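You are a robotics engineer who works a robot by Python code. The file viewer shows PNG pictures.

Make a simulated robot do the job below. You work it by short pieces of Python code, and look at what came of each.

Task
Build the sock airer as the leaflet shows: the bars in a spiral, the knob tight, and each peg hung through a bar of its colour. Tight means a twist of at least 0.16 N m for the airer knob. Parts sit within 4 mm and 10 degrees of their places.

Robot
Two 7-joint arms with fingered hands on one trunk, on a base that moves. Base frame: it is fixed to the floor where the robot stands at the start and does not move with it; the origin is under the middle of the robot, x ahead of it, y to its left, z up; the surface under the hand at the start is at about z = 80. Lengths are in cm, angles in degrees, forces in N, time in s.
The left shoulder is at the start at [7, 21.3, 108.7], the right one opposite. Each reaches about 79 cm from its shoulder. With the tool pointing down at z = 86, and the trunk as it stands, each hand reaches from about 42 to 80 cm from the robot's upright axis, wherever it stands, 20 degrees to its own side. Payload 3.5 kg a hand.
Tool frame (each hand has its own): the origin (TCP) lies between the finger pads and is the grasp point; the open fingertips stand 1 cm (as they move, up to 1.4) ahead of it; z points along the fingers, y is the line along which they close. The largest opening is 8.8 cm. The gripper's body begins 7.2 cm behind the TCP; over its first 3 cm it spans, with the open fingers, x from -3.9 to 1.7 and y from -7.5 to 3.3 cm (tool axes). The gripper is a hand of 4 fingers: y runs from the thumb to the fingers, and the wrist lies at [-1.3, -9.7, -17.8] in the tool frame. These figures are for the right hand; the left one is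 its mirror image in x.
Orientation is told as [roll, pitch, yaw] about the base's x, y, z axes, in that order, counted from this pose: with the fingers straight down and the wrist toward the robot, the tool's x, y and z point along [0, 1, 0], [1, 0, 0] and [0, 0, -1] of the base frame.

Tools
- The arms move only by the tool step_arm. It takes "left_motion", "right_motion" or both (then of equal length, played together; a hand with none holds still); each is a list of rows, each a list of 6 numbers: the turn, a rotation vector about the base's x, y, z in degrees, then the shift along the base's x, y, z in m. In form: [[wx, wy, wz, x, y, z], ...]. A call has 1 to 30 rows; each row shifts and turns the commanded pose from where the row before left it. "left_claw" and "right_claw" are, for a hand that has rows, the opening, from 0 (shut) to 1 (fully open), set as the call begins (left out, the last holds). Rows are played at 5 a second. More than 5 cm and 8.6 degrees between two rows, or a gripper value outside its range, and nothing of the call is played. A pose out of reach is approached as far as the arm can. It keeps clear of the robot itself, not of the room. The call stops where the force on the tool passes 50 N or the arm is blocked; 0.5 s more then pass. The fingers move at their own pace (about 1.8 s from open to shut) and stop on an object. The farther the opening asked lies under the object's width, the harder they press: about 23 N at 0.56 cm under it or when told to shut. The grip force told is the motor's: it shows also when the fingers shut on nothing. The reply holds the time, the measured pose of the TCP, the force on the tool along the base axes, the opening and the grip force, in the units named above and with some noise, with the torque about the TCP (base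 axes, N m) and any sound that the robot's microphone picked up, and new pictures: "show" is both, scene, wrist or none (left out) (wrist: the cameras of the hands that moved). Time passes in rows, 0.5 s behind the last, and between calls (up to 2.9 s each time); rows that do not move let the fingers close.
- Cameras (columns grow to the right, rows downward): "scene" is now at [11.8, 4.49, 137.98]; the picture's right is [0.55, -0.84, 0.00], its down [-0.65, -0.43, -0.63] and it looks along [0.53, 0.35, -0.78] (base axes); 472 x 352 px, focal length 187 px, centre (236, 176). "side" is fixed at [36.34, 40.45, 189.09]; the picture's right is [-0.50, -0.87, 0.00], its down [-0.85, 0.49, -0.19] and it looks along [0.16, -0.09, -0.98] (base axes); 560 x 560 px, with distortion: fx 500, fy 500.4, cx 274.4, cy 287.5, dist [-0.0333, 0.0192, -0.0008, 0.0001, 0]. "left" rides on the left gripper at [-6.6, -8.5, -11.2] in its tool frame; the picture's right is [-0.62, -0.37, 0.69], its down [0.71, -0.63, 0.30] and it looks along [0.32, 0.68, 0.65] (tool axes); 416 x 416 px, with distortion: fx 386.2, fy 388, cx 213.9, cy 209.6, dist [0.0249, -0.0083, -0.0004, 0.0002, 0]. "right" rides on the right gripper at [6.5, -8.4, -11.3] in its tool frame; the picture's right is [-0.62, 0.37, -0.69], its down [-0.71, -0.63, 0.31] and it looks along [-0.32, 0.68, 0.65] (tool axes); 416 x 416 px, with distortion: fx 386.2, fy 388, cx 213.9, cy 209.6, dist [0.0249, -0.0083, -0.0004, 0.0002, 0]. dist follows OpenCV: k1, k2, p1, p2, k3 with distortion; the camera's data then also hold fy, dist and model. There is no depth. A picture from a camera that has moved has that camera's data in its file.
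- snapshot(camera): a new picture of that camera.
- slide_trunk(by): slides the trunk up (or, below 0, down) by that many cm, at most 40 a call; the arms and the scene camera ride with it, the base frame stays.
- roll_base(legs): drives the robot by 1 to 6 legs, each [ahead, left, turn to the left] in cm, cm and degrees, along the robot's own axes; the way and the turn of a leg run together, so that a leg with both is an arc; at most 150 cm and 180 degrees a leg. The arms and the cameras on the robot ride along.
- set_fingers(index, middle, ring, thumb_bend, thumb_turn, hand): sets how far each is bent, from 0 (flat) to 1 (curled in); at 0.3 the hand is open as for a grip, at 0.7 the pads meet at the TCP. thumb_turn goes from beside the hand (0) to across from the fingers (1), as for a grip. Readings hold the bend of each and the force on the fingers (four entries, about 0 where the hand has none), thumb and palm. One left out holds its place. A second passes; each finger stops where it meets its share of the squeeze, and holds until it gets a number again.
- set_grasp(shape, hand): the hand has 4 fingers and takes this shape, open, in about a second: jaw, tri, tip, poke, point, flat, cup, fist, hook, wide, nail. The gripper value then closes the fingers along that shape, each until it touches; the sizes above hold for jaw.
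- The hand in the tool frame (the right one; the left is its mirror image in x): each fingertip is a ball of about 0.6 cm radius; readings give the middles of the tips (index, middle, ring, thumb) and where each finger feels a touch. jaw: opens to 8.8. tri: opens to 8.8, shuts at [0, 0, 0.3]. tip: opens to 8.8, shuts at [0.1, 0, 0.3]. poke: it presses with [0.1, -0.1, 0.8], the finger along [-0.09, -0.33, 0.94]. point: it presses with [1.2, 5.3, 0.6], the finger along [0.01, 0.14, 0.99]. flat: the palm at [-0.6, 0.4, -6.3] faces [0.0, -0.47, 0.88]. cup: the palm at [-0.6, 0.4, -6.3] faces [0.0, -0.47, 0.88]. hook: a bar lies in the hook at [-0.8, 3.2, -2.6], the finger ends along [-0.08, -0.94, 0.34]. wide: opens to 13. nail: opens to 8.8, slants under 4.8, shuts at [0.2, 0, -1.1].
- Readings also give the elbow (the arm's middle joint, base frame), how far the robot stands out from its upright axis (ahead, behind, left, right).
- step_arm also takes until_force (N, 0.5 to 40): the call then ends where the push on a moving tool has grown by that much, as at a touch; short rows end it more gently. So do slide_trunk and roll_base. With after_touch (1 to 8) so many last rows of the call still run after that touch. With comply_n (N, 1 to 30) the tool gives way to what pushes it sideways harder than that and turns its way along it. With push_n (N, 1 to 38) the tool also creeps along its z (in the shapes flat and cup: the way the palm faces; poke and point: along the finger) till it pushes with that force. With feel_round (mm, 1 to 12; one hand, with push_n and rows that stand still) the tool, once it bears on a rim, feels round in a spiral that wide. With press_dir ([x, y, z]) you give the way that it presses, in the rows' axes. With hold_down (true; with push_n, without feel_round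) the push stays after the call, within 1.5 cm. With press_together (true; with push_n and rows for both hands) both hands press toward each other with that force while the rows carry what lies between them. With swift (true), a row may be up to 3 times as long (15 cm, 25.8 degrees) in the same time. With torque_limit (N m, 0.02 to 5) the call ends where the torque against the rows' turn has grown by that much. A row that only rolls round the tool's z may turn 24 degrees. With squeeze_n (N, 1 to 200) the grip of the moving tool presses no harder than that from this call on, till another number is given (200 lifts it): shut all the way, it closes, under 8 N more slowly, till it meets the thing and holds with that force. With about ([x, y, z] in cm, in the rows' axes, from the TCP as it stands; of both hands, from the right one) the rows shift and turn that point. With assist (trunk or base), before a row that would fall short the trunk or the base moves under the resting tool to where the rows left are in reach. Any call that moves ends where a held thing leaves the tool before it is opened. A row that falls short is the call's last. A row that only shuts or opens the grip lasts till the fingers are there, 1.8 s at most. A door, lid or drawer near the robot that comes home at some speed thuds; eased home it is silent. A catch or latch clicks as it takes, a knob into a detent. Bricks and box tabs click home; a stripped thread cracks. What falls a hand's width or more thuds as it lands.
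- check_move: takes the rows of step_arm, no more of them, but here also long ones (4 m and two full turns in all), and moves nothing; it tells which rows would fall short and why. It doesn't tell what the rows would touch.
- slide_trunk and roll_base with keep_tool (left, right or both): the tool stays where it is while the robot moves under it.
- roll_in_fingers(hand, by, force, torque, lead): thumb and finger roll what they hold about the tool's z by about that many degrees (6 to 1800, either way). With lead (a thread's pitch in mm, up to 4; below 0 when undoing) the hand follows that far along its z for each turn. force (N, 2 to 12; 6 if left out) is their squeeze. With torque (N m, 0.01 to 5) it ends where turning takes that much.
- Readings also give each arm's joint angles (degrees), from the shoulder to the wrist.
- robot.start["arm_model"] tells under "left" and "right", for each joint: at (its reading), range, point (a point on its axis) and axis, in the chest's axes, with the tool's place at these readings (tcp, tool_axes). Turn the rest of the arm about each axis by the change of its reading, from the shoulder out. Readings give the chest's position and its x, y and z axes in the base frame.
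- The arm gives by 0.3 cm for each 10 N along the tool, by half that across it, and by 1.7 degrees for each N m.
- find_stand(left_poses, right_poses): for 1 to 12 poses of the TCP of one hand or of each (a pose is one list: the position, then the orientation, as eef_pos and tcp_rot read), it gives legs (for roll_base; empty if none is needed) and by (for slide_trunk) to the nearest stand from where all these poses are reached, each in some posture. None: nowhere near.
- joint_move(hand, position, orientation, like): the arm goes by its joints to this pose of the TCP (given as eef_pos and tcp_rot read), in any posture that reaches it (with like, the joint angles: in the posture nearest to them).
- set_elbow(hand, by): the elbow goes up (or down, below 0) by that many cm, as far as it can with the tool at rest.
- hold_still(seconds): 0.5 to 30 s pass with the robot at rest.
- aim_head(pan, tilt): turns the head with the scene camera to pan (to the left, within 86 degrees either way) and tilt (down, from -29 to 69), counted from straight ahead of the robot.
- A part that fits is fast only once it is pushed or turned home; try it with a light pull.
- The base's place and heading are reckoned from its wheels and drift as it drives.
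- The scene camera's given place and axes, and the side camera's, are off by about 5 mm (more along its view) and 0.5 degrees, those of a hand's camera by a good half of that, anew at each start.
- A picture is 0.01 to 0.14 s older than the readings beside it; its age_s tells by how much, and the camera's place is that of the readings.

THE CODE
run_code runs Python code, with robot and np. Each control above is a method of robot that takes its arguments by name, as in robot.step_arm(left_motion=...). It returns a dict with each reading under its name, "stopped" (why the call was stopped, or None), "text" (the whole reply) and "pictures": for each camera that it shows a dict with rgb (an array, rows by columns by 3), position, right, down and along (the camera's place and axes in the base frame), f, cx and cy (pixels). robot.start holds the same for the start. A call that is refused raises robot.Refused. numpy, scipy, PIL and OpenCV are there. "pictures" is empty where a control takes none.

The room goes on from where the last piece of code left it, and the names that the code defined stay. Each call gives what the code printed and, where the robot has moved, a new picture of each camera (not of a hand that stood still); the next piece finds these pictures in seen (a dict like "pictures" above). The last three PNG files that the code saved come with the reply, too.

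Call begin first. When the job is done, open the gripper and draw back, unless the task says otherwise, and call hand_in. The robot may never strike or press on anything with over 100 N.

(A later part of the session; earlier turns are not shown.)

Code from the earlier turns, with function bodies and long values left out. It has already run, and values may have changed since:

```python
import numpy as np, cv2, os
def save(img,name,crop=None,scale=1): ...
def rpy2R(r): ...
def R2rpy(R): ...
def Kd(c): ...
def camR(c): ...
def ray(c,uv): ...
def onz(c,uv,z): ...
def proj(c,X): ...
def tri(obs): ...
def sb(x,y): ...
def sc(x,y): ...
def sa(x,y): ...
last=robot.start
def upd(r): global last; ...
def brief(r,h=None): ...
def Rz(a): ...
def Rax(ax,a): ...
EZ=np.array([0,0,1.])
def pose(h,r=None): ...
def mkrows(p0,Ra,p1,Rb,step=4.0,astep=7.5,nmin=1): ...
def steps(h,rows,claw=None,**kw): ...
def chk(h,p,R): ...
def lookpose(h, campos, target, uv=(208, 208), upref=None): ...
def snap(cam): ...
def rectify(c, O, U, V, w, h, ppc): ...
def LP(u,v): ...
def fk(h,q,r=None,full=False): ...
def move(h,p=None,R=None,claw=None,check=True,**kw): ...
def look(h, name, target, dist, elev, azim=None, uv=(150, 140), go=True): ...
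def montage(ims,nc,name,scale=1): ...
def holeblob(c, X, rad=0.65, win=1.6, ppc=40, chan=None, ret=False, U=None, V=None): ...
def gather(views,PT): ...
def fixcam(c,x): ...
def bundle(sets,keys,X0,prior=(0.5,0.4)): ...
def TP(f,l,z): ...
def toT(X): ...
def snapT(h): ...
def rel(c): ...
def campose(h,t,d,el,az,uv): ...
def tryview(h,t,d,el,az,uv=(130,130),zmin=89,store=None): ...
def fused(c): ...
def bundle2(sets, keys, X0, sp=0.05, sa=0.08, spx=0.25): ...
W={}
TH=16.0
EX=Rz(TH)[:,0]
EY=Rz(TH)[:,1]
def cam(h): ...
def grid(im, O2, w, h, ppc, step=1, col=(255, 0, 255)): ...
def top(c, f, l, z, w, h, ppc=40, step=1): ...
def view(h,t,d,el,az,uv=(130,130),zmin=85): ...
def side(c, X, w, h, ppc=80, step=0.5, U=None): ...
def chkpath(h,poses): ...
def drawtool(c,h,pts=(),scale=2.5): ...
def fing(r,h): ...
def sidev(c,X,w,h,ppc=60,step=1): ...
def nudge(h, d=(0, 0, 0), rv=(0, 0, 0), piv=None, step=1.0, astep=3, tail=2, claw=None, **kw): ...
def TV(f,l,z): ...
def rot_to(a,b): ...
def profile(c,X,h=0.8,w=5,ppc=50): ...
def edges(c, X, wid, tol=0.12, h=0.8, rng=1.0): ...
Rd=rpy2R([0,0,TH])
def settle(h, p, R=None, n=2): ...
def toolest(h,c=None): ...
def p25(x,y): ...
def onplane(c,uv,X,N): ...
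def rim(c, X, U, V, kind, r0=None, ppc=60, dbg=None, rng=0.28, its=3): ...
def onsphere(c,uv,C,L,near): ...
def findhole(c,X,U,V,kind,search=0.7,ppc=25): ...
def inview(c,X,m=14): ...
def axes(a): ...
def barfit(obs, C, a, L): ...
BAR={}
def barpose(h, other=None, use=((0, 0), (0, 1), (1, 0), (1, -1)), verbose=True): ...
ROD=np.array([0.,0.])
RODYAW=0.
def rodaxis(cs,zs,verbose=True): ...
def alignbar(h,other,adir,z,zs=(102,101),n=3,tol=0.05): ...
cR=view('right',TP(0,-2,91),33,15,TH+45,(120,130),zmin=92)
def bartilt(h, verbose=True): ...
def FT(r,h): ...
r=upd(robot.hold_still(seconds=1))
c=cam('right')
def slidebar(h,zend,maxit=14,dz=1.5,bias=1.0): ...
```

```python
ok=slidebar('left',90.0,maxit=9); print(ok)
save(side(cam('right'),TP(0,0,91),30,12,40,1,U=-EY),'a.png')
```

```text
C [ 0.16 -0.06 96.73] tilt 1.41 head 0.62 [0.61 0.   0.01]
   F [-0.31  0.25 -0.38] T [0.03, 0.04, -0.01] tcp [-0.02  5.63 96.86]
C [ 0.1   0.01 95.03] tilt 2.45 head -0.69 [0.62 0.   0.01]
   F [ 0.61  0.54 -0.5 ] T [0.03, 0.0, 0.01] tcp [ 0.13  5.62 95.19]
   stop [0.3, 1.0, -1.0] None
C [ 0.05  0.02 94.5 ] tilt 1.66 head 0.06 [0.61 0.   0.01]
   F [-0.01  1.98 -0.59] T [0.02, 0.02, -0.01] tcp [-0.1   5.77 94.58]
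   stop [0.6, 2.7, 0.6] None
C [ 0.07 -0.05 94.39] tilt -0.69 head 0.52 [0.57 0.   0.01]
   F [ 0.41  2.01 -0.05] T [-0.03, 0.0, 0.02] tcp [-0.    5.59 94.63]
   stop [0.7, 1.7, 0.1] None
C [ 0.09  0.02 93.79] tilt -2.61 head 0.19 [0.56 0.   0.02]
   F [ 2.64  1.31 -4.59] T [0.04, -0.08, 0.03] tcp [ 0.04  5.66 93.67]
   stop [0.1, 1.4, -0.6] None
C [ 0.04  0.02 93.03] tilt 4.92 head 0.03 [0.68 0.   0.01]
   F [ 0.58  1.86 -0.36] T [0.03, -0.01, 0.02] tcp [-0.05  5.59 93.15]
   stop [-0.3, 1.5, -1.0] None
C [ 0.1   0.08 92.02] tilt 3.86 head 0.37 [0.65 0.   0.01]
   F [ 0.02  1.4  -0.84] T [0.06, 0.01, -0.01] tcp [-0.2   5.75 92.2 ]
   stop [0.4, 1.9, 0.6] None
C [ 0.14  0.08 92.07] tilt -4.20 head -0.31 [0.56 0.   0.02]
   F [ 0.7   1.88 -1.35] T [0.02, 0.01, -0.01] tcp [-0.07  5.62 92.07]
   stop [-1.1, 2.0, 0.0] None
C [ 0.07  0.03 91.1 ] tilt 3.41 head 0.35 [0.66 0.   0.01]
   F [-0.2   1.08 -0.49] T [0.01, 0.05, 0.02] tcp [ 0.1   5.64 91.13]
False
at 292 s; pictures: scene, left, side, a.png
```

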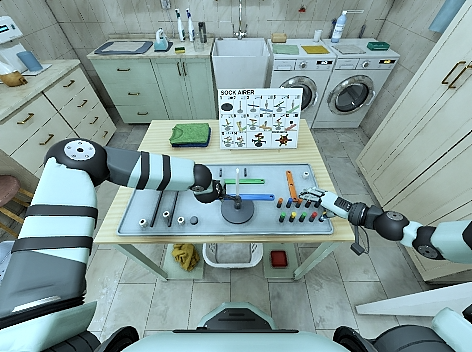

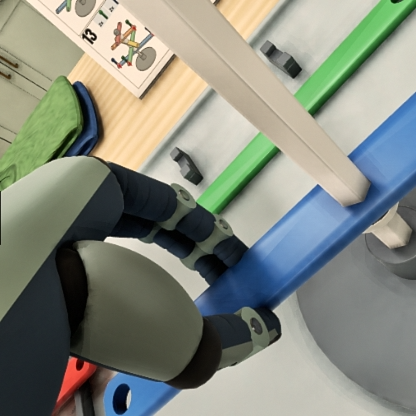

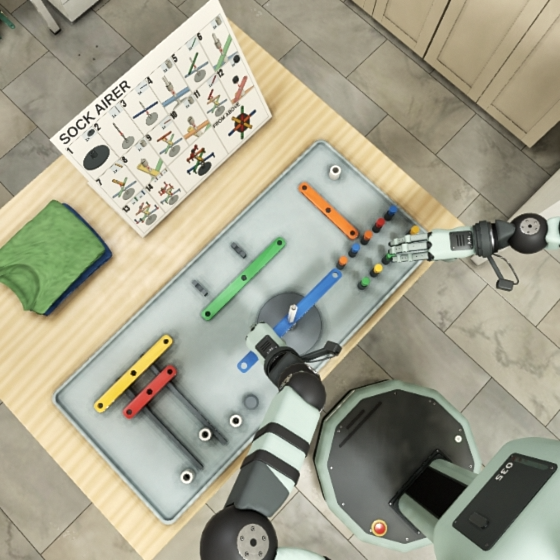

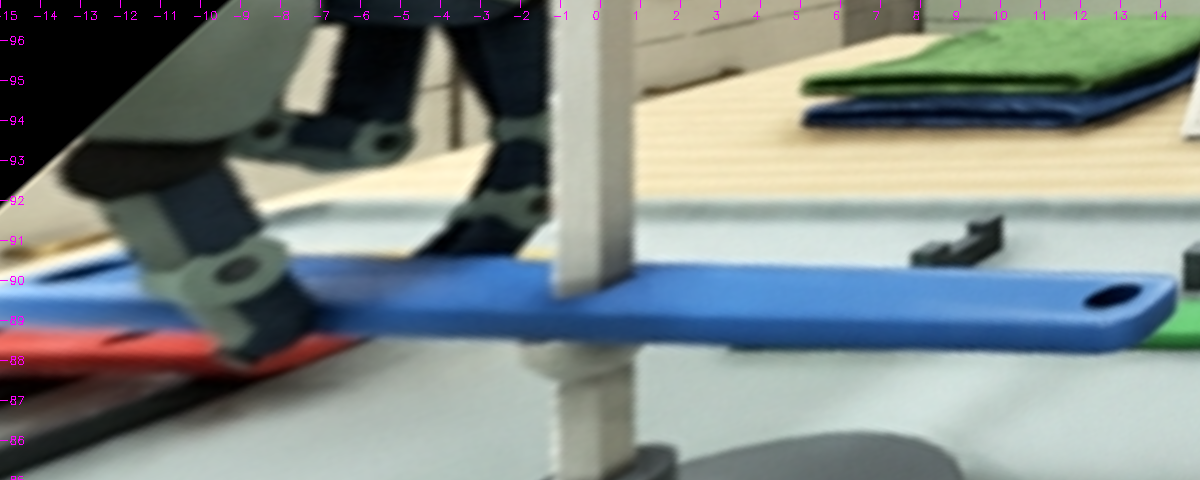

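```python
C,a=bartilt('left')
r=steps('left',[[0]*6]*4,claw=0.42); fing(r,'left'); print(r.get('heard'))
r=nudge('left',TV(0,1.5,5),step=1); r=move('left',TP(2,22,102),Rd)
cR=cam('right'); cL=cam('left')
save(grid(rectify(cR,TP(-1.1,0,90),-EY,EZ,30,8,40),(0,90),30,8,40),'a.png')
save(top(cL,0,2,90,32,10,40),'b.png')
```

```text
C [ 0.13 -0.   89.86] tilt 1.61 head 0.24 [0.61 0.   0.01]
tips [[-0.75, 2.42, 0.29], [0.73, 2.58, 0.42], [2.11, -0.59, -4.71], [-0.03, -2.51, 0.29]] ff [0.0, 0.0, 0.0, 0.1, 0.0, 0.0] gap 3.78 gf 0.1 {}
None
at 297 s; pictures: scene, left, side, a.png, b.png
```

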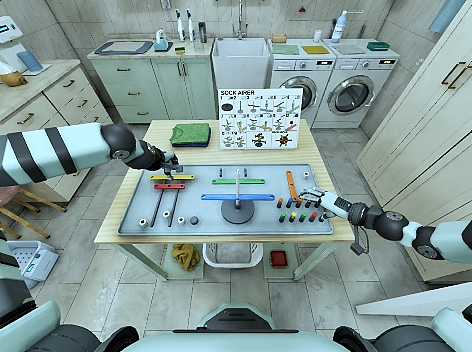

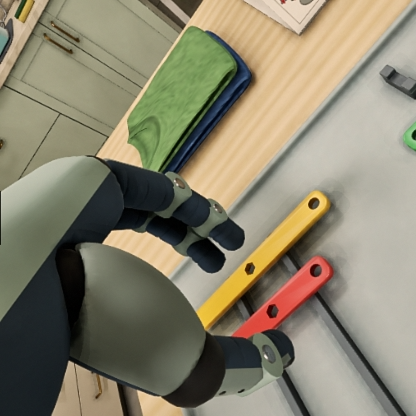

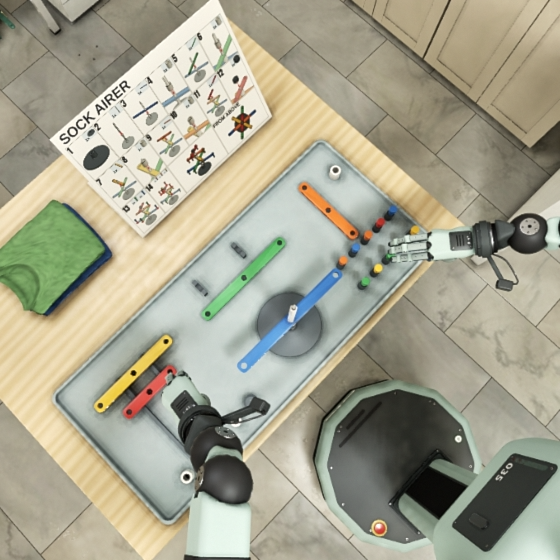

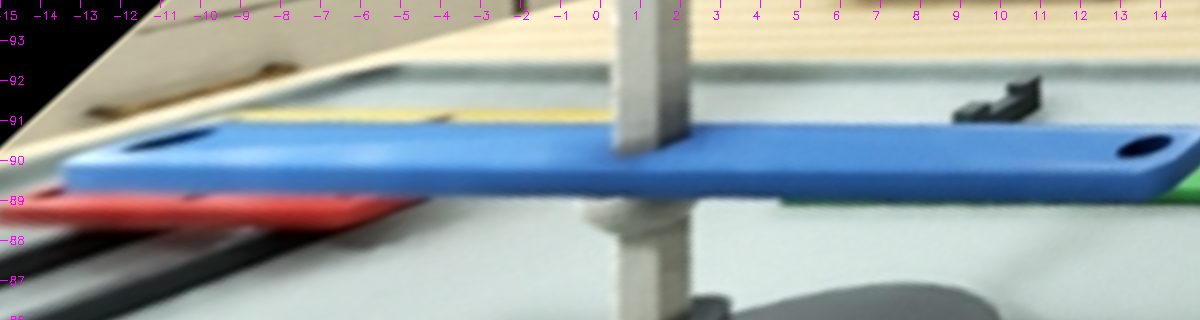

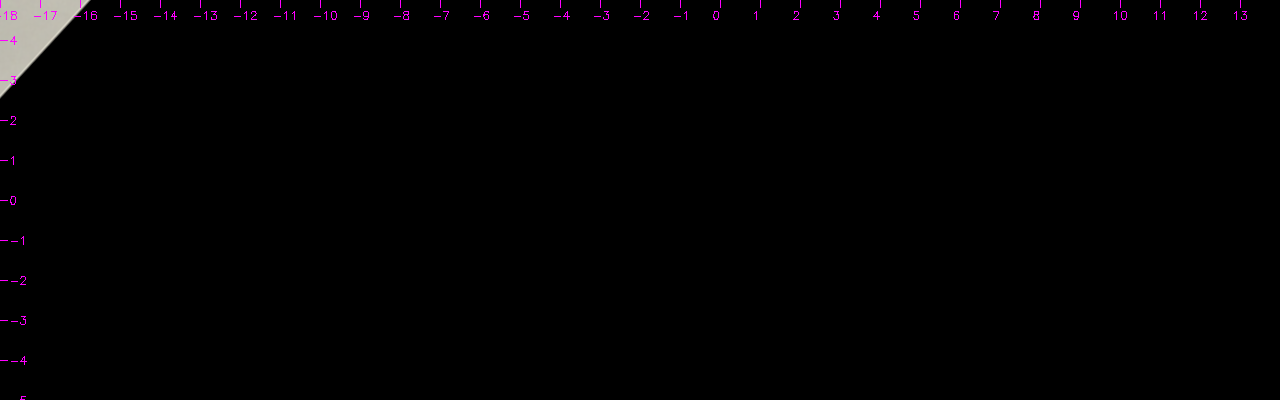

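```python
upd(robot.set_grasp(shape='tip',hand='left'))
Rs=Rax(EX,-35)@Rd
for k in ('sp1','sp2','sp3'): print(k,toT(W[k]))
def pickspacer_pre(h,S,Rs):
    pg=S-EZ*1.15-Rs@[0,0,0.28]
    move(h,pg+EZ*9,Rs,claw=0.43); move(h,pg+EZ*3.5,Rs,tail=2)
    c=cam(h); dbg=[]; o=rim(c,S,-EY,EX,'round',r0=0.72,dbg=dbg); print(toT(o[0]),o[1:],toT(S))
    montage([cv2.resize(dbg[0],(416,416)),c['rgb']],2,'a.png',1.5)
    return pg,o[0]
pg,S=pickspacer_pre('left',W['sp1'],Rs); brief(last,'left')
print(chkpath('left',[(pg,Rs),(TP(-4,30,108),Rs),(TP(0,0,108),Rs),(TP(0,0,92),Rs)]))
```

```text
sp1 [-6.96 37.01 83.32]
sp2 [-3.63 28.57 83.36]
sp3 [-6.19 22.24 83.35]
[-6.99 36.94 83.32] (np.float64(0.7308212905317146), np.float64(0.0), np.float64(0.0024955323353561543)) [-6.96 37.01 83.32]
left pos [28.79, 65.07, 85.87] rot [-35.0, 0.1, 16.0] F [0.9, -0.2, -0.2] T [0.0, 0.01, 0.0] gap 3.87 gf 0.1 q [105.0, 80.8, 33.6, 95.2, 2.2, -17.4, -57.9]
every row is in reach
left fingertips at the last pose, as now bent (base frame): [[48.6, 31.8, 91.6], [45.1, 33.9, 94.7], [44.4, 35.4, 94.5], [43.7, 30.5, 91.7]]
at 302 s; pictures: scene, left, side, a.png
```

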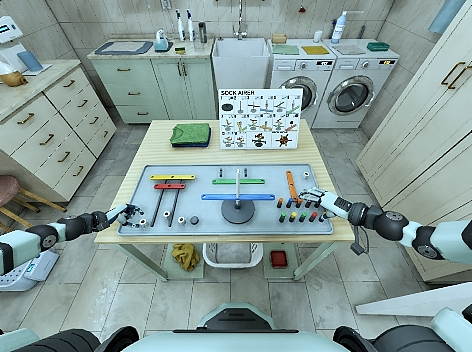

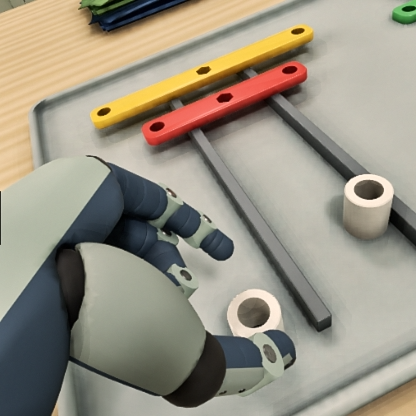

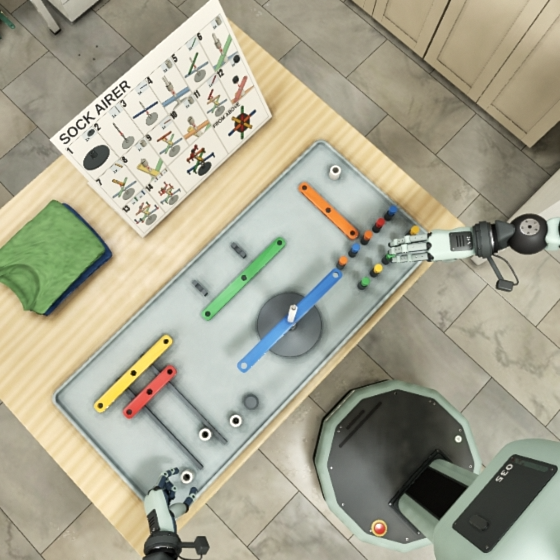

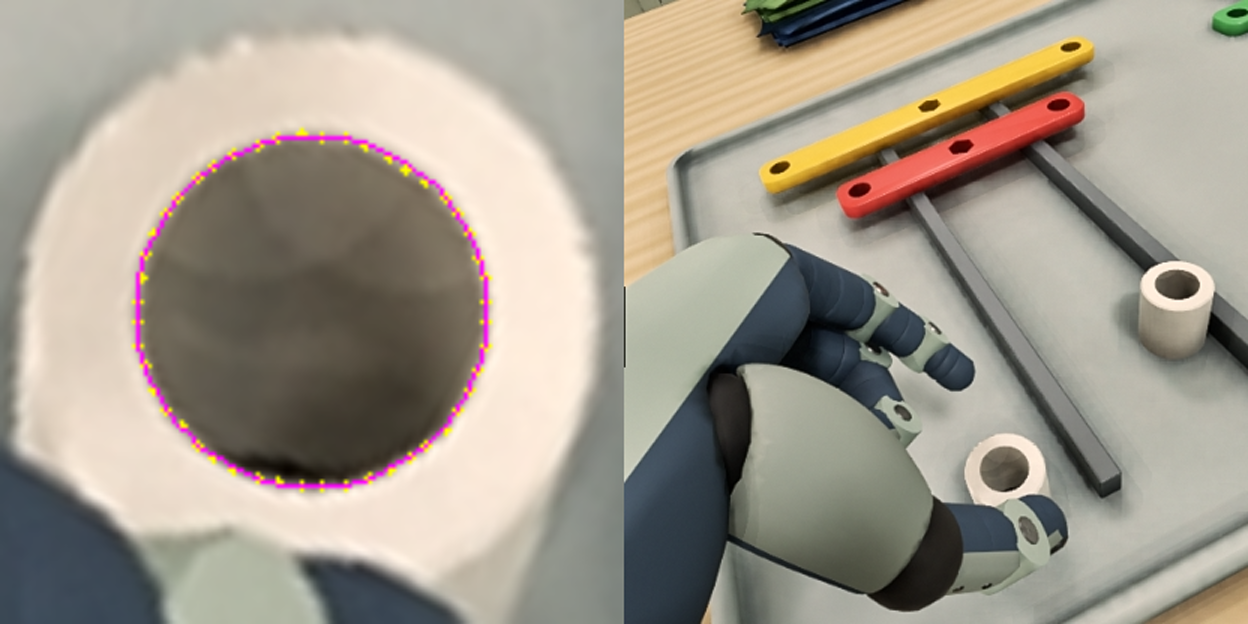

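```python
def pickspacer(h,pg,Rs,sq=10):
    r=move(h,pg,Rs,step=0.5,until_force=3,tail=2); settle(h,pg,Rs); print(toT(toolest(h)[0]),toT(pg))
    c0=cam(h)
    r=steps(h,[[0]*6]*4,claw=0,squeeze_n=sq); fing(r,h); print(FT(r,h))
    c1=cam(h)
    r=nudge(h,EZ*4,step=0.4); fing(r,h); print(FT(r,h))
    c2=cam(h); montage([c['rgb'][150:416,(130 if h=='left' else 60):(356 if h=='left' else 286)] for c in (c0,c1,c2)],3,'a.png',2.2)
pickspacer('left',pg,Rs)
```

```text
[-6.91 37.17 82.37] [-6.96 37.17 82.4 ]
tips [[0.04, 1.53, 0.27], [0.68, -0.39, -4.58], [2.11, -0.61, -5.23], [-0.03, -1.45, 0.23]] ff [8.1, 0.1, 0.0, 0.0, 8.2, 0.1] gap 2.18 gf 9.9 {'left_touch': [[-0.05, 1.21, 0.32], None, None, [0.05, -1.12, 0.11]]}
[0.12 0.03 0.04]
tips [[0.04, 1.53, 0.27], [0.69, -0.18, -4.93], [2.17, -0.33, -5.49], [-0.03, -1.45, 0.23]] ff [8.0, 0.0, 0.0, 0.0, 8.2, 0.0] gap 2.18 gf 10.0 {'left_touch': [[0.01, 1.2, 0.29], None, None, [0.07, -1.12, 0.06]]}
[-0.15  0.14 -0.17]
at 310 s; pictures: scene, left, side, a.png
```

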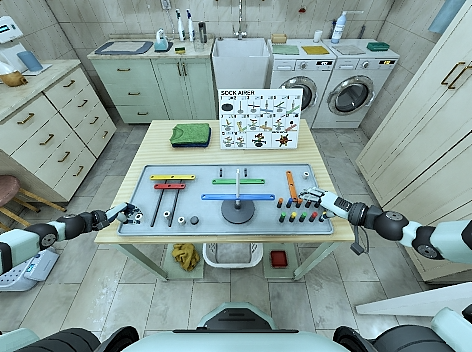

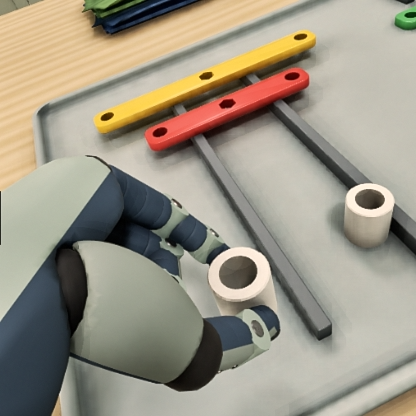

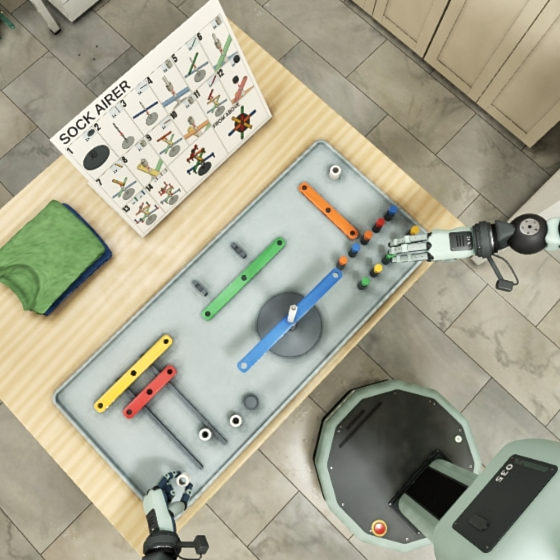

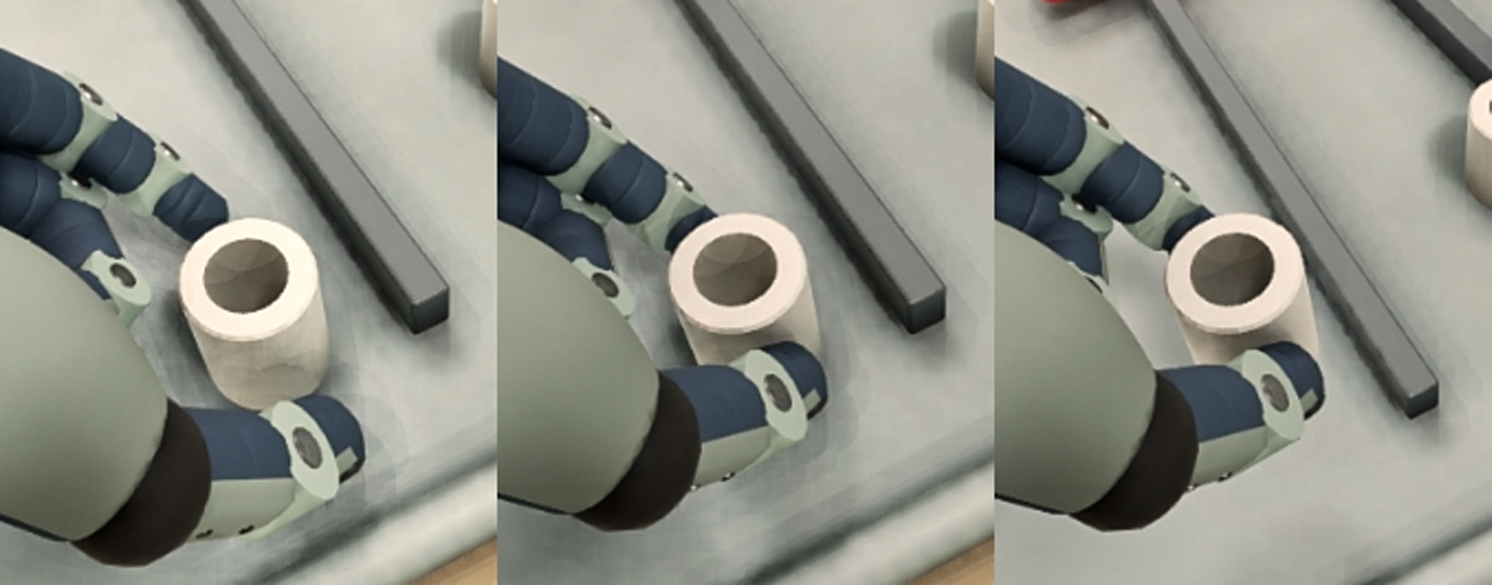

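```python
move('left',TP(-3,28,109),Rs,step=3)
pt=TP(0,0,106.5+1.65)-Rs@[0,0,0.28]
r=move('left',pt,Rs,step=2.5,tail=2); brief(r,'left'); fing(r,'left')
move('right',TP(-4,-22,108))
cR=view('right',TP(0,0,105.5),25,8,TH+88,(130,130),zmin=95)
cL=cam('left')
montage([sidev(c,TP(0,0,106),5,10,100,.5) for c in (cL,cR)],2,'b.png')
```

```text
left pos [46.13, 31.6, 108.53] rot [-34.9, 0.0, 16.4] F [0.2, 0.6, -0.4] T [-0.02, 0.0, -0.01] gap 2.08 gf 10.0 q [122.7, 29.9, 61.9, 111.7, 34.6, 13.1, 4.4]
tips [[0.04, 1.53, 0.27], [0.69, -0.18, -4.93], [2.17, -0.33, -5.49], [0.11, -1.51, 0.26]] ff [7.9, 0.1, 0.0, 0.1, 8.0, 0.1] gap 2.08 gf 10.0 {'left_touch': [[0.08, 1.19, 0.29], None, None, [0.05, -1.1, 0.2]]}
[  5.69 -11.1  105.6 ] [ -6.42 -36.81 111.01] ok 102.7
at 320 s; pictures: scene, right, left, side, b.png
```

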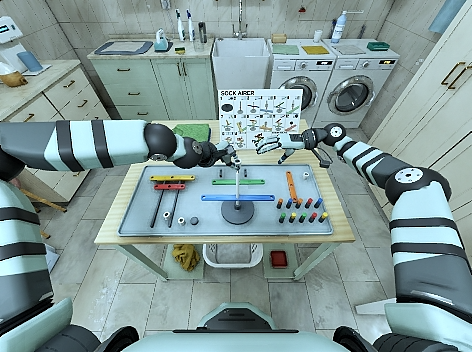

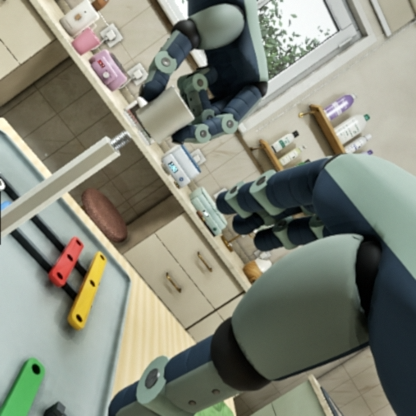

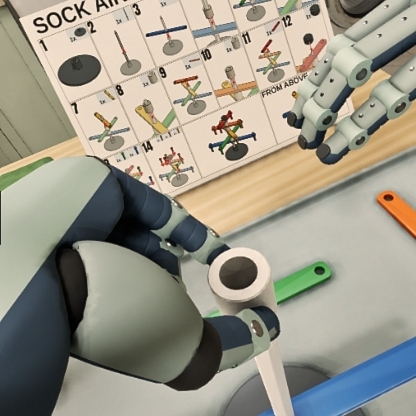

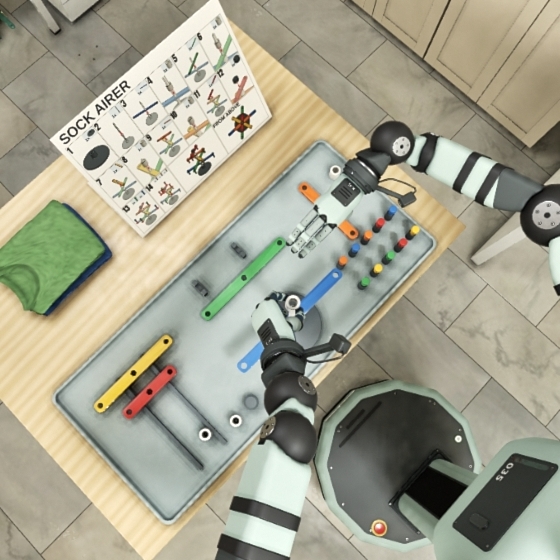

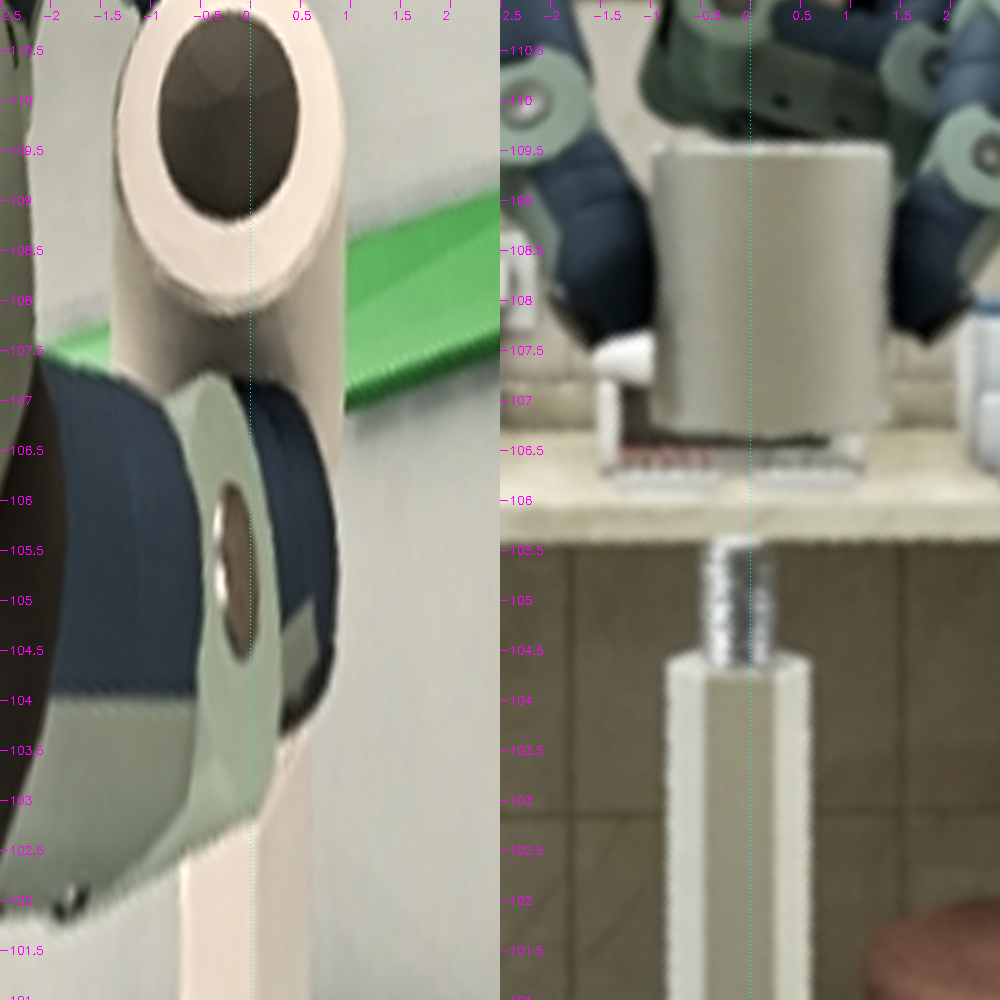

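```python
def spaceroff(h,other,ztop=None,zr=(101,103.3),verbose=True):
    cH=cam(h);cO=cam(other); p,R=toolest(h); T=p+R@[0,0,0.28]+EZ*1.15
    X=findhole(cH,T,-EY,EX,'round',0.4); dbg=[]; o=rim(cH,X,-EY,EX,'round',r0=0.73,dbg=dbg)
    X0=TP(ROD[0],ROD[1],T[2]); A=[];b=[]
    x,im,U=profile(cH,X0); Y=onplane(cH,proj(cH,o[0]),X0,np.cross(U,EZ)); u1=(Y-X0)@U
    w=2*0.69*max(abs(U@(Rz(RODYAW+k*60)@EX)) for k in range(3)); m1,w1,s1=edges(cH,TP(ROD[0],ROD[1],min(zr[0],T[2]-8.3)),w,0.08,0.8,0.3)
    A.append([U@EX,U@EY]);b.append(u1-m1)
    x,im,U=profile(cO,X0); u2,w2,s2=edges(cO,X0-EZ*0.4,2.4,0.1,0.4,0.7); u3,w3,s3=edges(cO,X0-EZ*2.4,2.4,0.1,0.4,0.7)
    w=2*0.69*max(abs(U@(Rz(RODYAW+k*60)@EX)) for k in range(3)); m2,w4,s4=edges(cO,TP(ROD[0],ROD[1],zr[1]),w,0.08,0.8,0.35)
    A.append([U@EX,U@EY]);b.append((u2+u3)/2-m2)
    d=np.linalg.solve(A,b)
    if verbose: print('top z %.2f'%T[2],'H',np.round([u1,m1,w1,s1],2),'O',np.round([u2,u3,m2,w2,w3,w4,s2,s3,s4],2),'off',d)
    return d,T[2],(cH,cO)
def alignspacer(h,other,z=108.6,n=4,**kw):
    for i in range(n):
        d,zt,cs=spaceroff(h,other,**kw)
        if np.linalg.norm(d)<0.06 and abs(zt-z)<0.25: break
        nudge(h,TV(-d[0],-d[1],z-zt),step=0.3)
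    montage([sidev(c,TP(0,0,105.5),5,10,100,.5) for c in (cam(h),cam(other))],2,'b.png')
alignspacer('left','right')
```

```text
top z 109.34 H [-0.21 -0.04  1.3  12.23] O [ 0.19  0.2  -0.11  2.44  2.42  1.44 24.44 11.24 35.66] off [0.31 0.11]
top z 108.59 H [-0.12 -0.06  1.3   9.32] O [-0.11 -0.07 -0.09  2.48  2.4   1.44 21.85  9.19 32.61] off [0.   0.06]
top z 108.65 H [0.02 0.02 1.3  8.91] O [-0.07 -0.04 -0.09  2.48  2.42  1.44 20.11  7.75 32.72] off [ 0.03 -0.01]
at 322 s; pictures: scene, left, side, b.png
```

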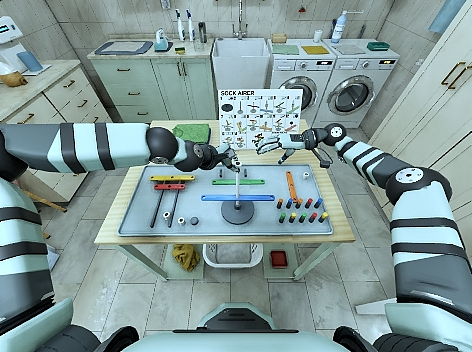

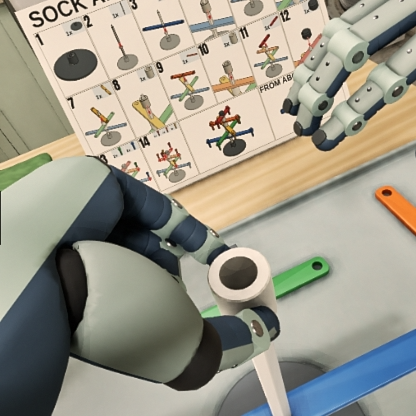

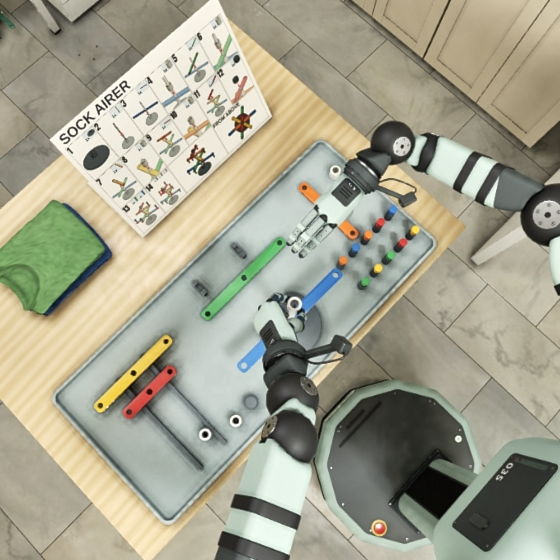

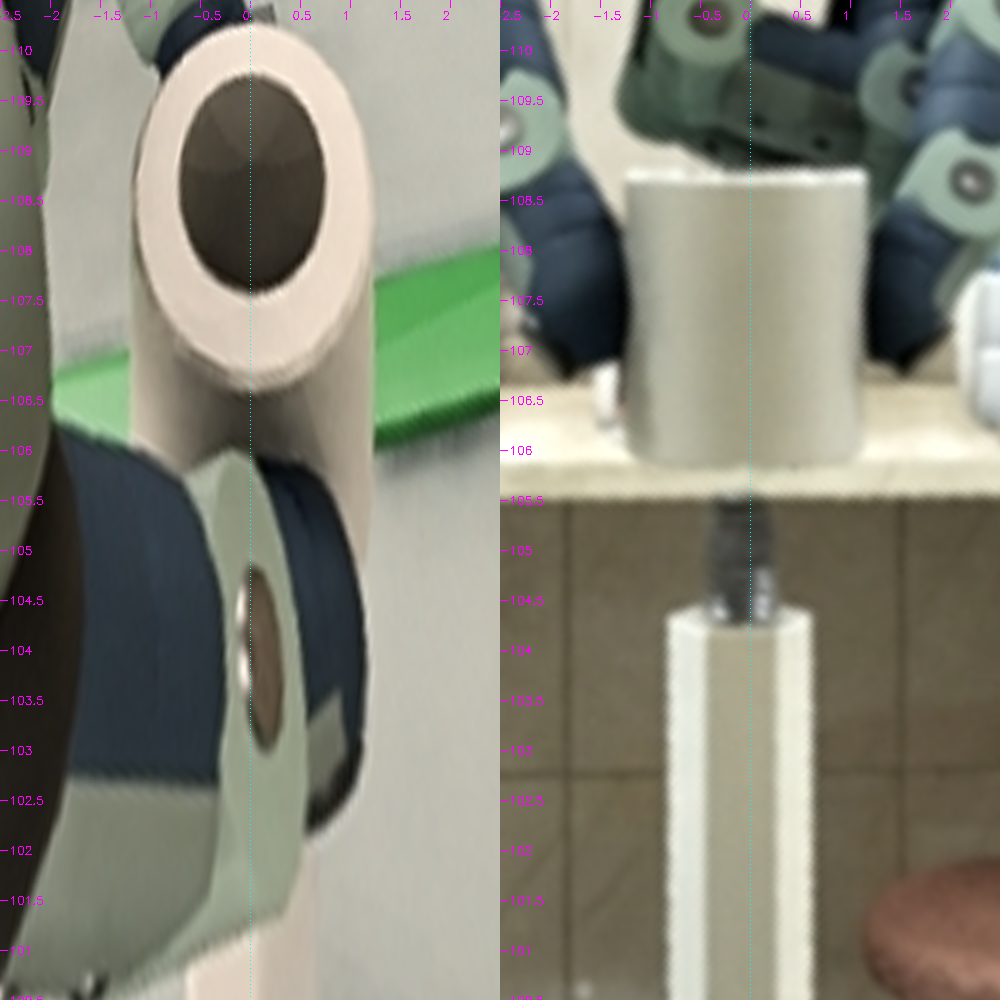

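```python
def slide(h,zend,dz=3,step=0.15,uf=2.5,maxit=10,gain=0.07):
    # lower the TCP to zend, easing off side forces
    for i in range(maxit):
        r=steps(h,[[0]*6]*4); F=FT(r,h); z=r[h+'_eef_pos'][2]; print('  tcp',toT(r[h+'_eef_pos']),'F',F)
        if z-zend<0.2: return True
        lat=np.sign(F[:2])*np.maximum(np.abs(F[:2])-0.4,0)*gain; lat=np.clip(lat,-.15,.15)
        if np.abs(lat).max()>0.03: nudge(h,TV(lat[0],lat[1],0),tail=0)
        r=nudge(h,-EZ*min(dz,z-zend+0.05),step=step,until_force=uf,tail=0)
        if r['stopped']: print('   stop',r[h+'_force'],r.get('heard'),r['stopped'][:70])
    return False
z0=pose('left')[0][2]
r=nudge('left',-EZ*3,step=0.1,until_force=2,tail=0); brief(r,'left')
montage([sidev(c,TP(0,0,104),5,10,80,.5) for c in (cam('left'),cam('right'))],2,'b.png')
if not r['stopped']: print(slide('left',z0-15.9))
```

```text
left pos [46.01, 31.51, 104.75] rot [-34.9, -0.1, 16.2] F [0.2, -0.3, 0.4] T [0.0, -0.03, -0.03] gap 2.14 gf 9.8 q [118.5, 29.5, 59.4, 113.0, 30.9, 18.4, 2.3]
  tcp [  0.05   0.25 104.76] F [-0.34 -0.15  0.21]
  tcp [ -0.08   0.   101.61] F [-0.67  0.11  0.38]
  tcp [-0.21  0.35 98.68] F [-0.26  0.02 -0.07]
  tcp [-0.17  0.14 95.64] F [-0.24  0.11 -0.11]
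  tcp [-0.09  0.05 92.6 ] F [-0.71  0.25 -0.1 ]
  tcp [-0.19  0.01 91.83] F [-0.69  1.59 -0.07]
True
at 354 s; pictures: scene, left, side, b.png
```

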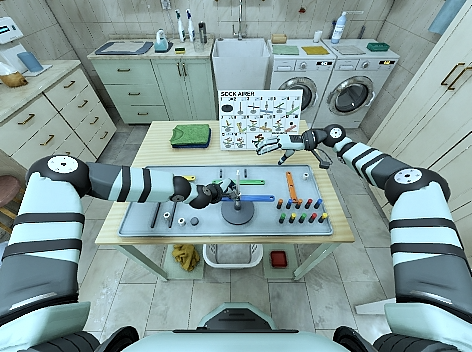

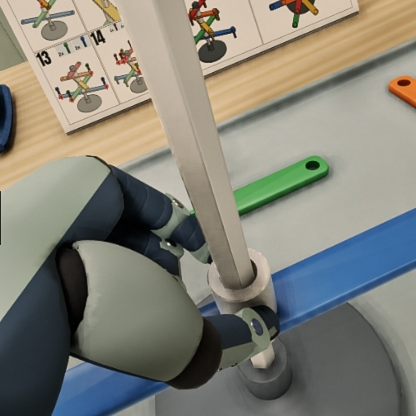

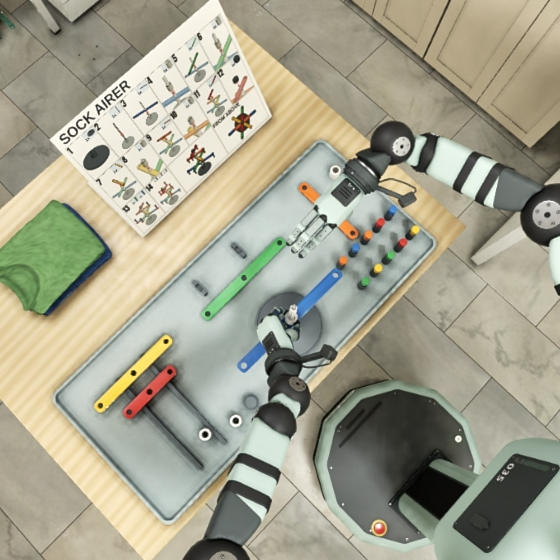

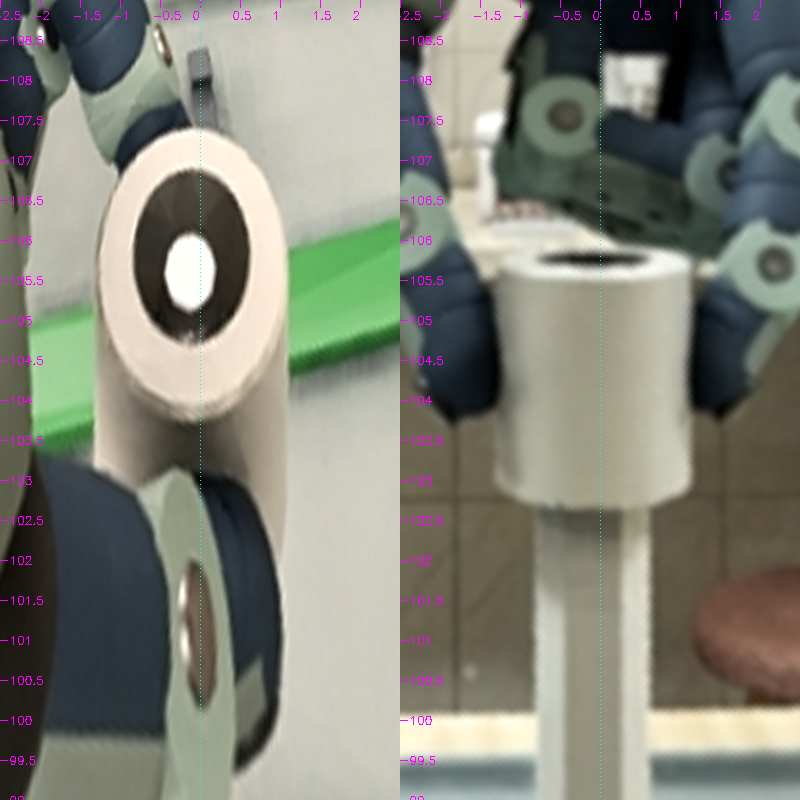

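```python
r=nudge('left',-EZ*0.4,step=0.05,until_force=2.5,tail=0); brief(r,'left')
def release(h,claw,back):
    r=steps(h,[[0]*6]*4,claw=claw); 
    if r.get('heard'): print('heard',r['heard'])
    return nudge(h,back,step=1)
release('left',0.45,TV(0,4,3))
move('left',TP(-2,22,101),Rd)
cR=view('right',TP(0,0,95),27,15,TH+70,(130,130),zmin=92)
save(sidev(cR,TP(0,0,92),6,10,70,.5),'c.png')
cR=view('right',TP(-8,20,112),42,2,TH+90,(130,130),zmin=100)
p,R=toolest('left')
ims=[]
if cR: ims.append(grid(rectify(cR,p+R@[-6.5,-8,-12],R[:,1],-R[:,2],28,28,25),(-8,12),28,28,25,2))
cS=snap('side'); ims.append(grid(rectify(cS,p+R@[0,-8,-12],-R[:,0],R[:,1],28,28,25),(0,-8),28,28,25,2))
montage(ims,2,'a.png')
```

```text
left pos [45.89, 31.16, 91.79] rot [-34.8, 0.1, 16.2] F [-1.2, 0.7, -0.2] T [0.0, -0.02, 0.01] gap 2.01 gf 9.3 q [100.0, 26.1, 51.3, 105.9, 13.0, 29.4, -12.2]
STOPPED stopped in row 8 (left hand): the force on the tool changed by as much as was asked; the commanded pose now lies on the row's line, as far along as the tool got
[  1.37 -14.04  96.98] [ -5.78 -29.82  92.72] ok 94.3
[ -1.93  -7.84 111.53] [ -7.05 -42.79 113.39] ok 108.1
at 364 s; pictures: scene, right, left, side, c.png, a.png
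```

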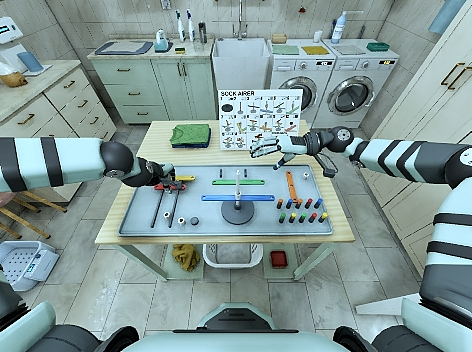

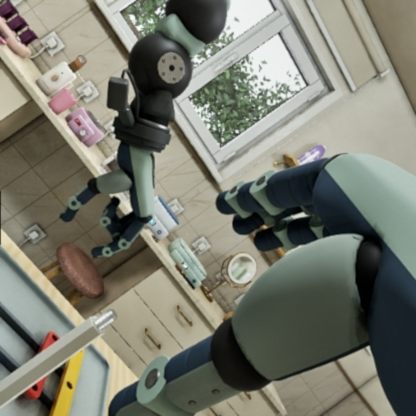

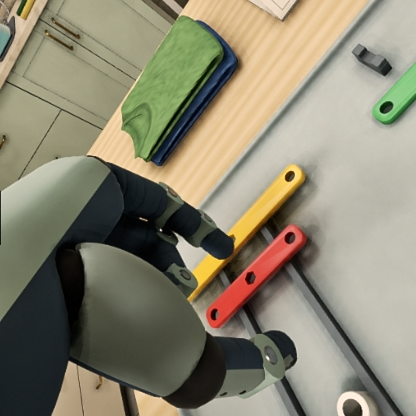

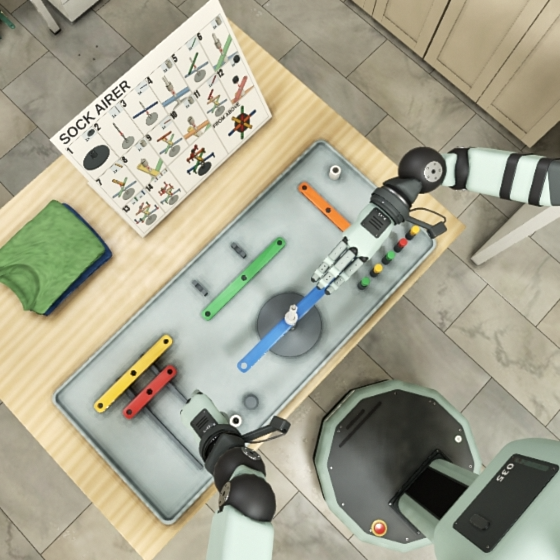

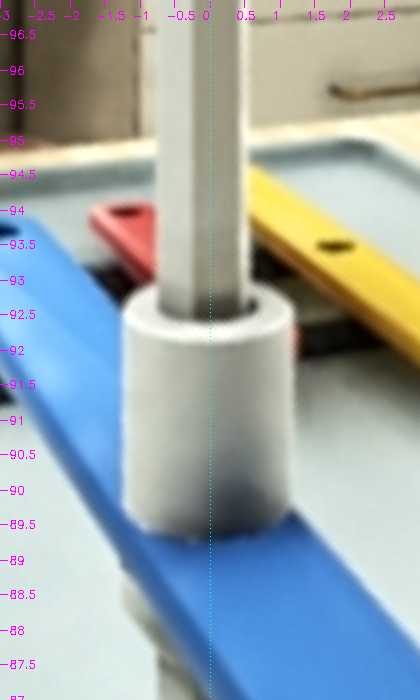

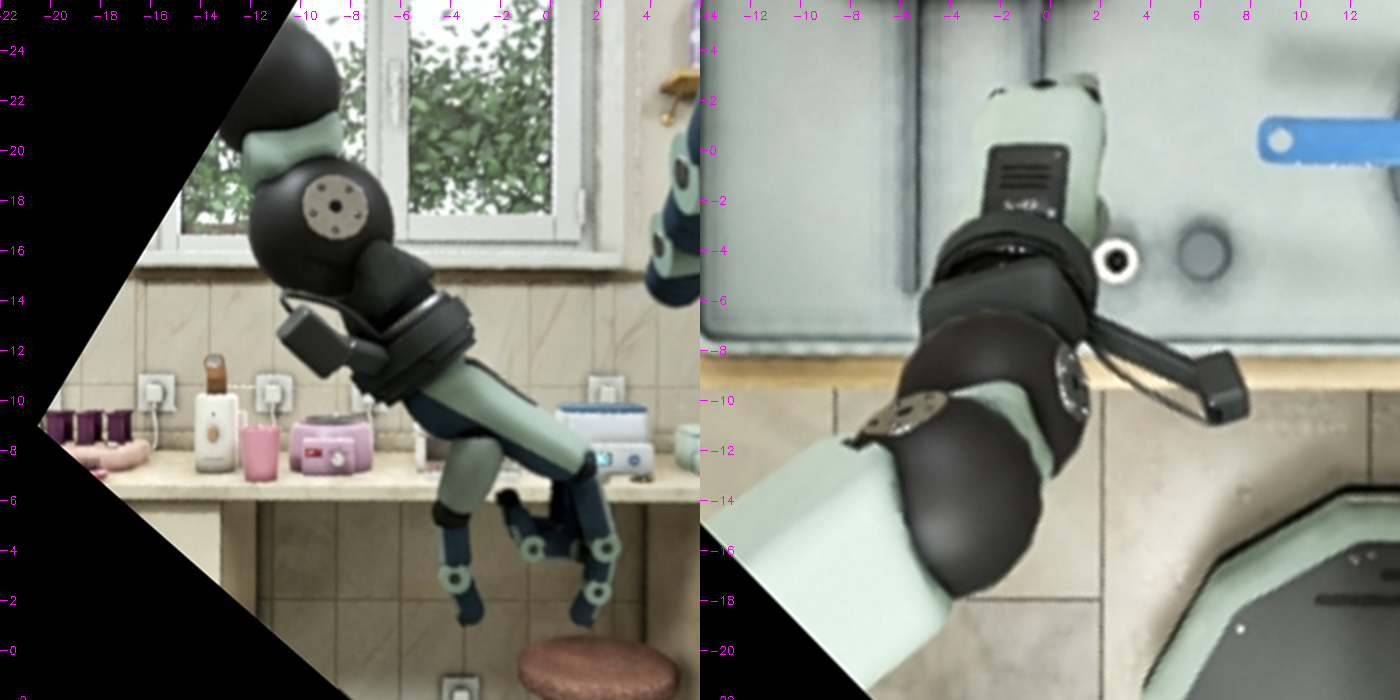

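```python
move('right',TP(2,-22,108),Rd); upd(robot.set_grasp(shape='tri',hand='right'))
move('left',TP(-3,27,101),Rd)
G=W['grC']; print(toT(G),toT(W['grL']),toT(W['grR']))
Rq=Rax(EY,-1.5)@Rd
pg=G-EY*5.0; pg[2]=81.5
print(chkpath('right',[(TP(14.2,-16,95),Rq),(pg+EZ*6,Rq),(pg,Rq),(pg+EZ*5,Rq),(TP(14,-16,90),Rq),(TP(10,-14,109),Rq),(TP(4.3,-2.5,108),Rz(60)@Rd),(TP(4.3,-2.5,93),Rz(60)@Rd)]))
move('right',TP(14.2,-16,96),Rq,claw=0.41); r=move('right',pg+EZ*5,Rq,step=1.5,until_force=3,tail=2); brief(r,'right')
_,_,pts,_=fk('right',r['right_joint angles'],full=True); print(np.array([toT(x) for x in pts]))
c=cam('right'); dbg=[]; o=rim(c,G,-EY,EX,'hex',dbg=dbg); print(toT(o[0]),o[1:])
```

```text
[14.25 -0.45 81.41] [14.26 10.76 81.39] [ 14.27 -11.65  81.41]
every row is in reach
right fingertips at the last pose, as now bent (base frame): [[51.5, 35.2, 92.8], [52.9, 34.9, 92.7], [52.9, 29.2, 97.7], [49.9, 25.4, 92.9]]
right pos [61.3, 30.06, 86.8] rot [-0.1, -1.6, 16.2] F [0.0, -0.5, 0.1] T [0.01, -0.03, 0.01] gap 3.45 gf 0.1 q [101.0, -12.9, 12.1, 57.5, 16.3, -4.0, 4.1]
[[-45.74 -13.65 120.93]
 [-45.78 -20.4  120.93]
 [-37.3  -18.48 122.57]
 [-17.09 -13.42 123.57]
 [ -0.93  -6.83 109.62]
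 [  3.97  -6.76 104.3 ]
 [  7.41  -6.74 100.  ]]
[14.11 -0.5  81.41] (np.float64(0.615968260633477), np.float64(-0.36864264512201983), np.float64(0.0024977649651523604))
at 380 s; pictures: scene, right, left, side
```

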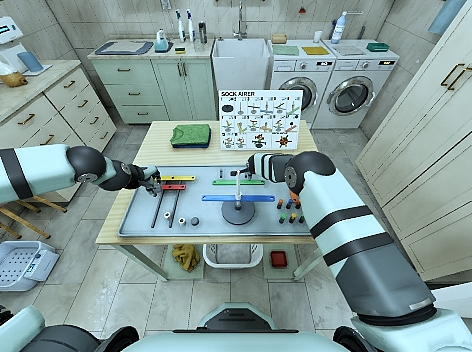

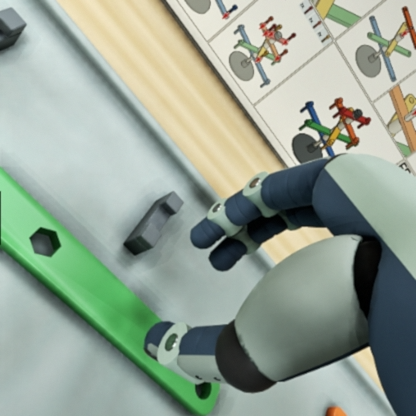

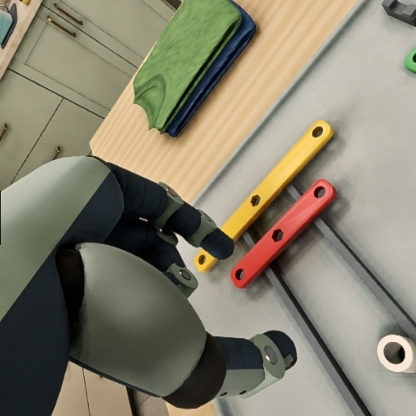

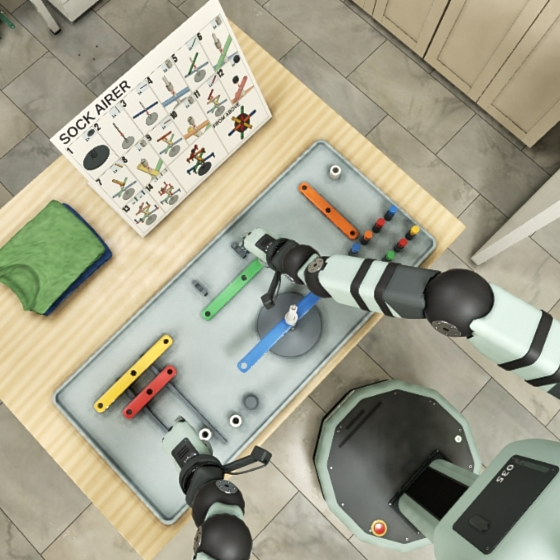

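```python
pg=TP(14.18,-0.47-5.7,81.5)
move('right',pg+EZ*1.2,Rq,claw=0.39,step=0.8,until_force=3,tail=2); settle('right',pg+EZ*1.2,Rq)
r=nudge('right',-EZ*1.6,step=0.08,until_force=2.5,tail=0); brief(r,'right'); fing(r,'right'); print(toT(toolest('right')[0]))
c0=cam('right')
r=steps('right',[[0]*6]*5,claw=0,squeeze_n=20); fing(r,'right'); print(FT(r,'right'),toT(toolest('right')[0]))
c1=cam('right')
montage([c['rgb'] for c in (c0,c1)],2,'a.png',1.6)
```

```text
right pos [61.15, 29.19, 81.7] rot [-0.3, -1.4, 16.3] F [-0.3, -0.9, 1.2] T [0.0, 0.04, -0.01] gap 3.44 gf 0.1 q [92.4, -12.7, 9.9, 50.7, 15.2, -2.4, 3.1]
STOPPED stopped in row 16 (right hand): the force on the tool changed by as much as was asked; the commanded pose now lies on the row's line, as far along as the tool got
tips [[0.73, 2.3, 0.33], [-0.63, 2.4, 0.35], [-2.11, -0.57, -4.62], [-0.04, -2.38, 0.34]] ff [0.0, 0.1, 0.0, 0.1, 0.5, 0.1] gap 3.44 gf 0.1 {'right_touch': [None, None, None, [0.28, -2.66, 0.97]]}
[14.08 -6.18 81.64]
tips [[0.77, 1.5, 0.25], [-0.75, 1.49, 0.3], [-2.16, -0.44, -5.41], [-0.1, -1.57, 0.16]] ff [9.4, 8.8, 0.0, 0.1, 18.1, 0.1] gap 1.8 gf 20.4 {'right_touch': [[0.79, 1.08, 0.26], [-0.8, 1.05, 0.32], None, [-0.06, -1.36, 0.21]]}
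[ 0.11 -0.2   0.17] [14.07 -6.18 81.64]
at 389 s; pictures: scene, right, side, a.png
```

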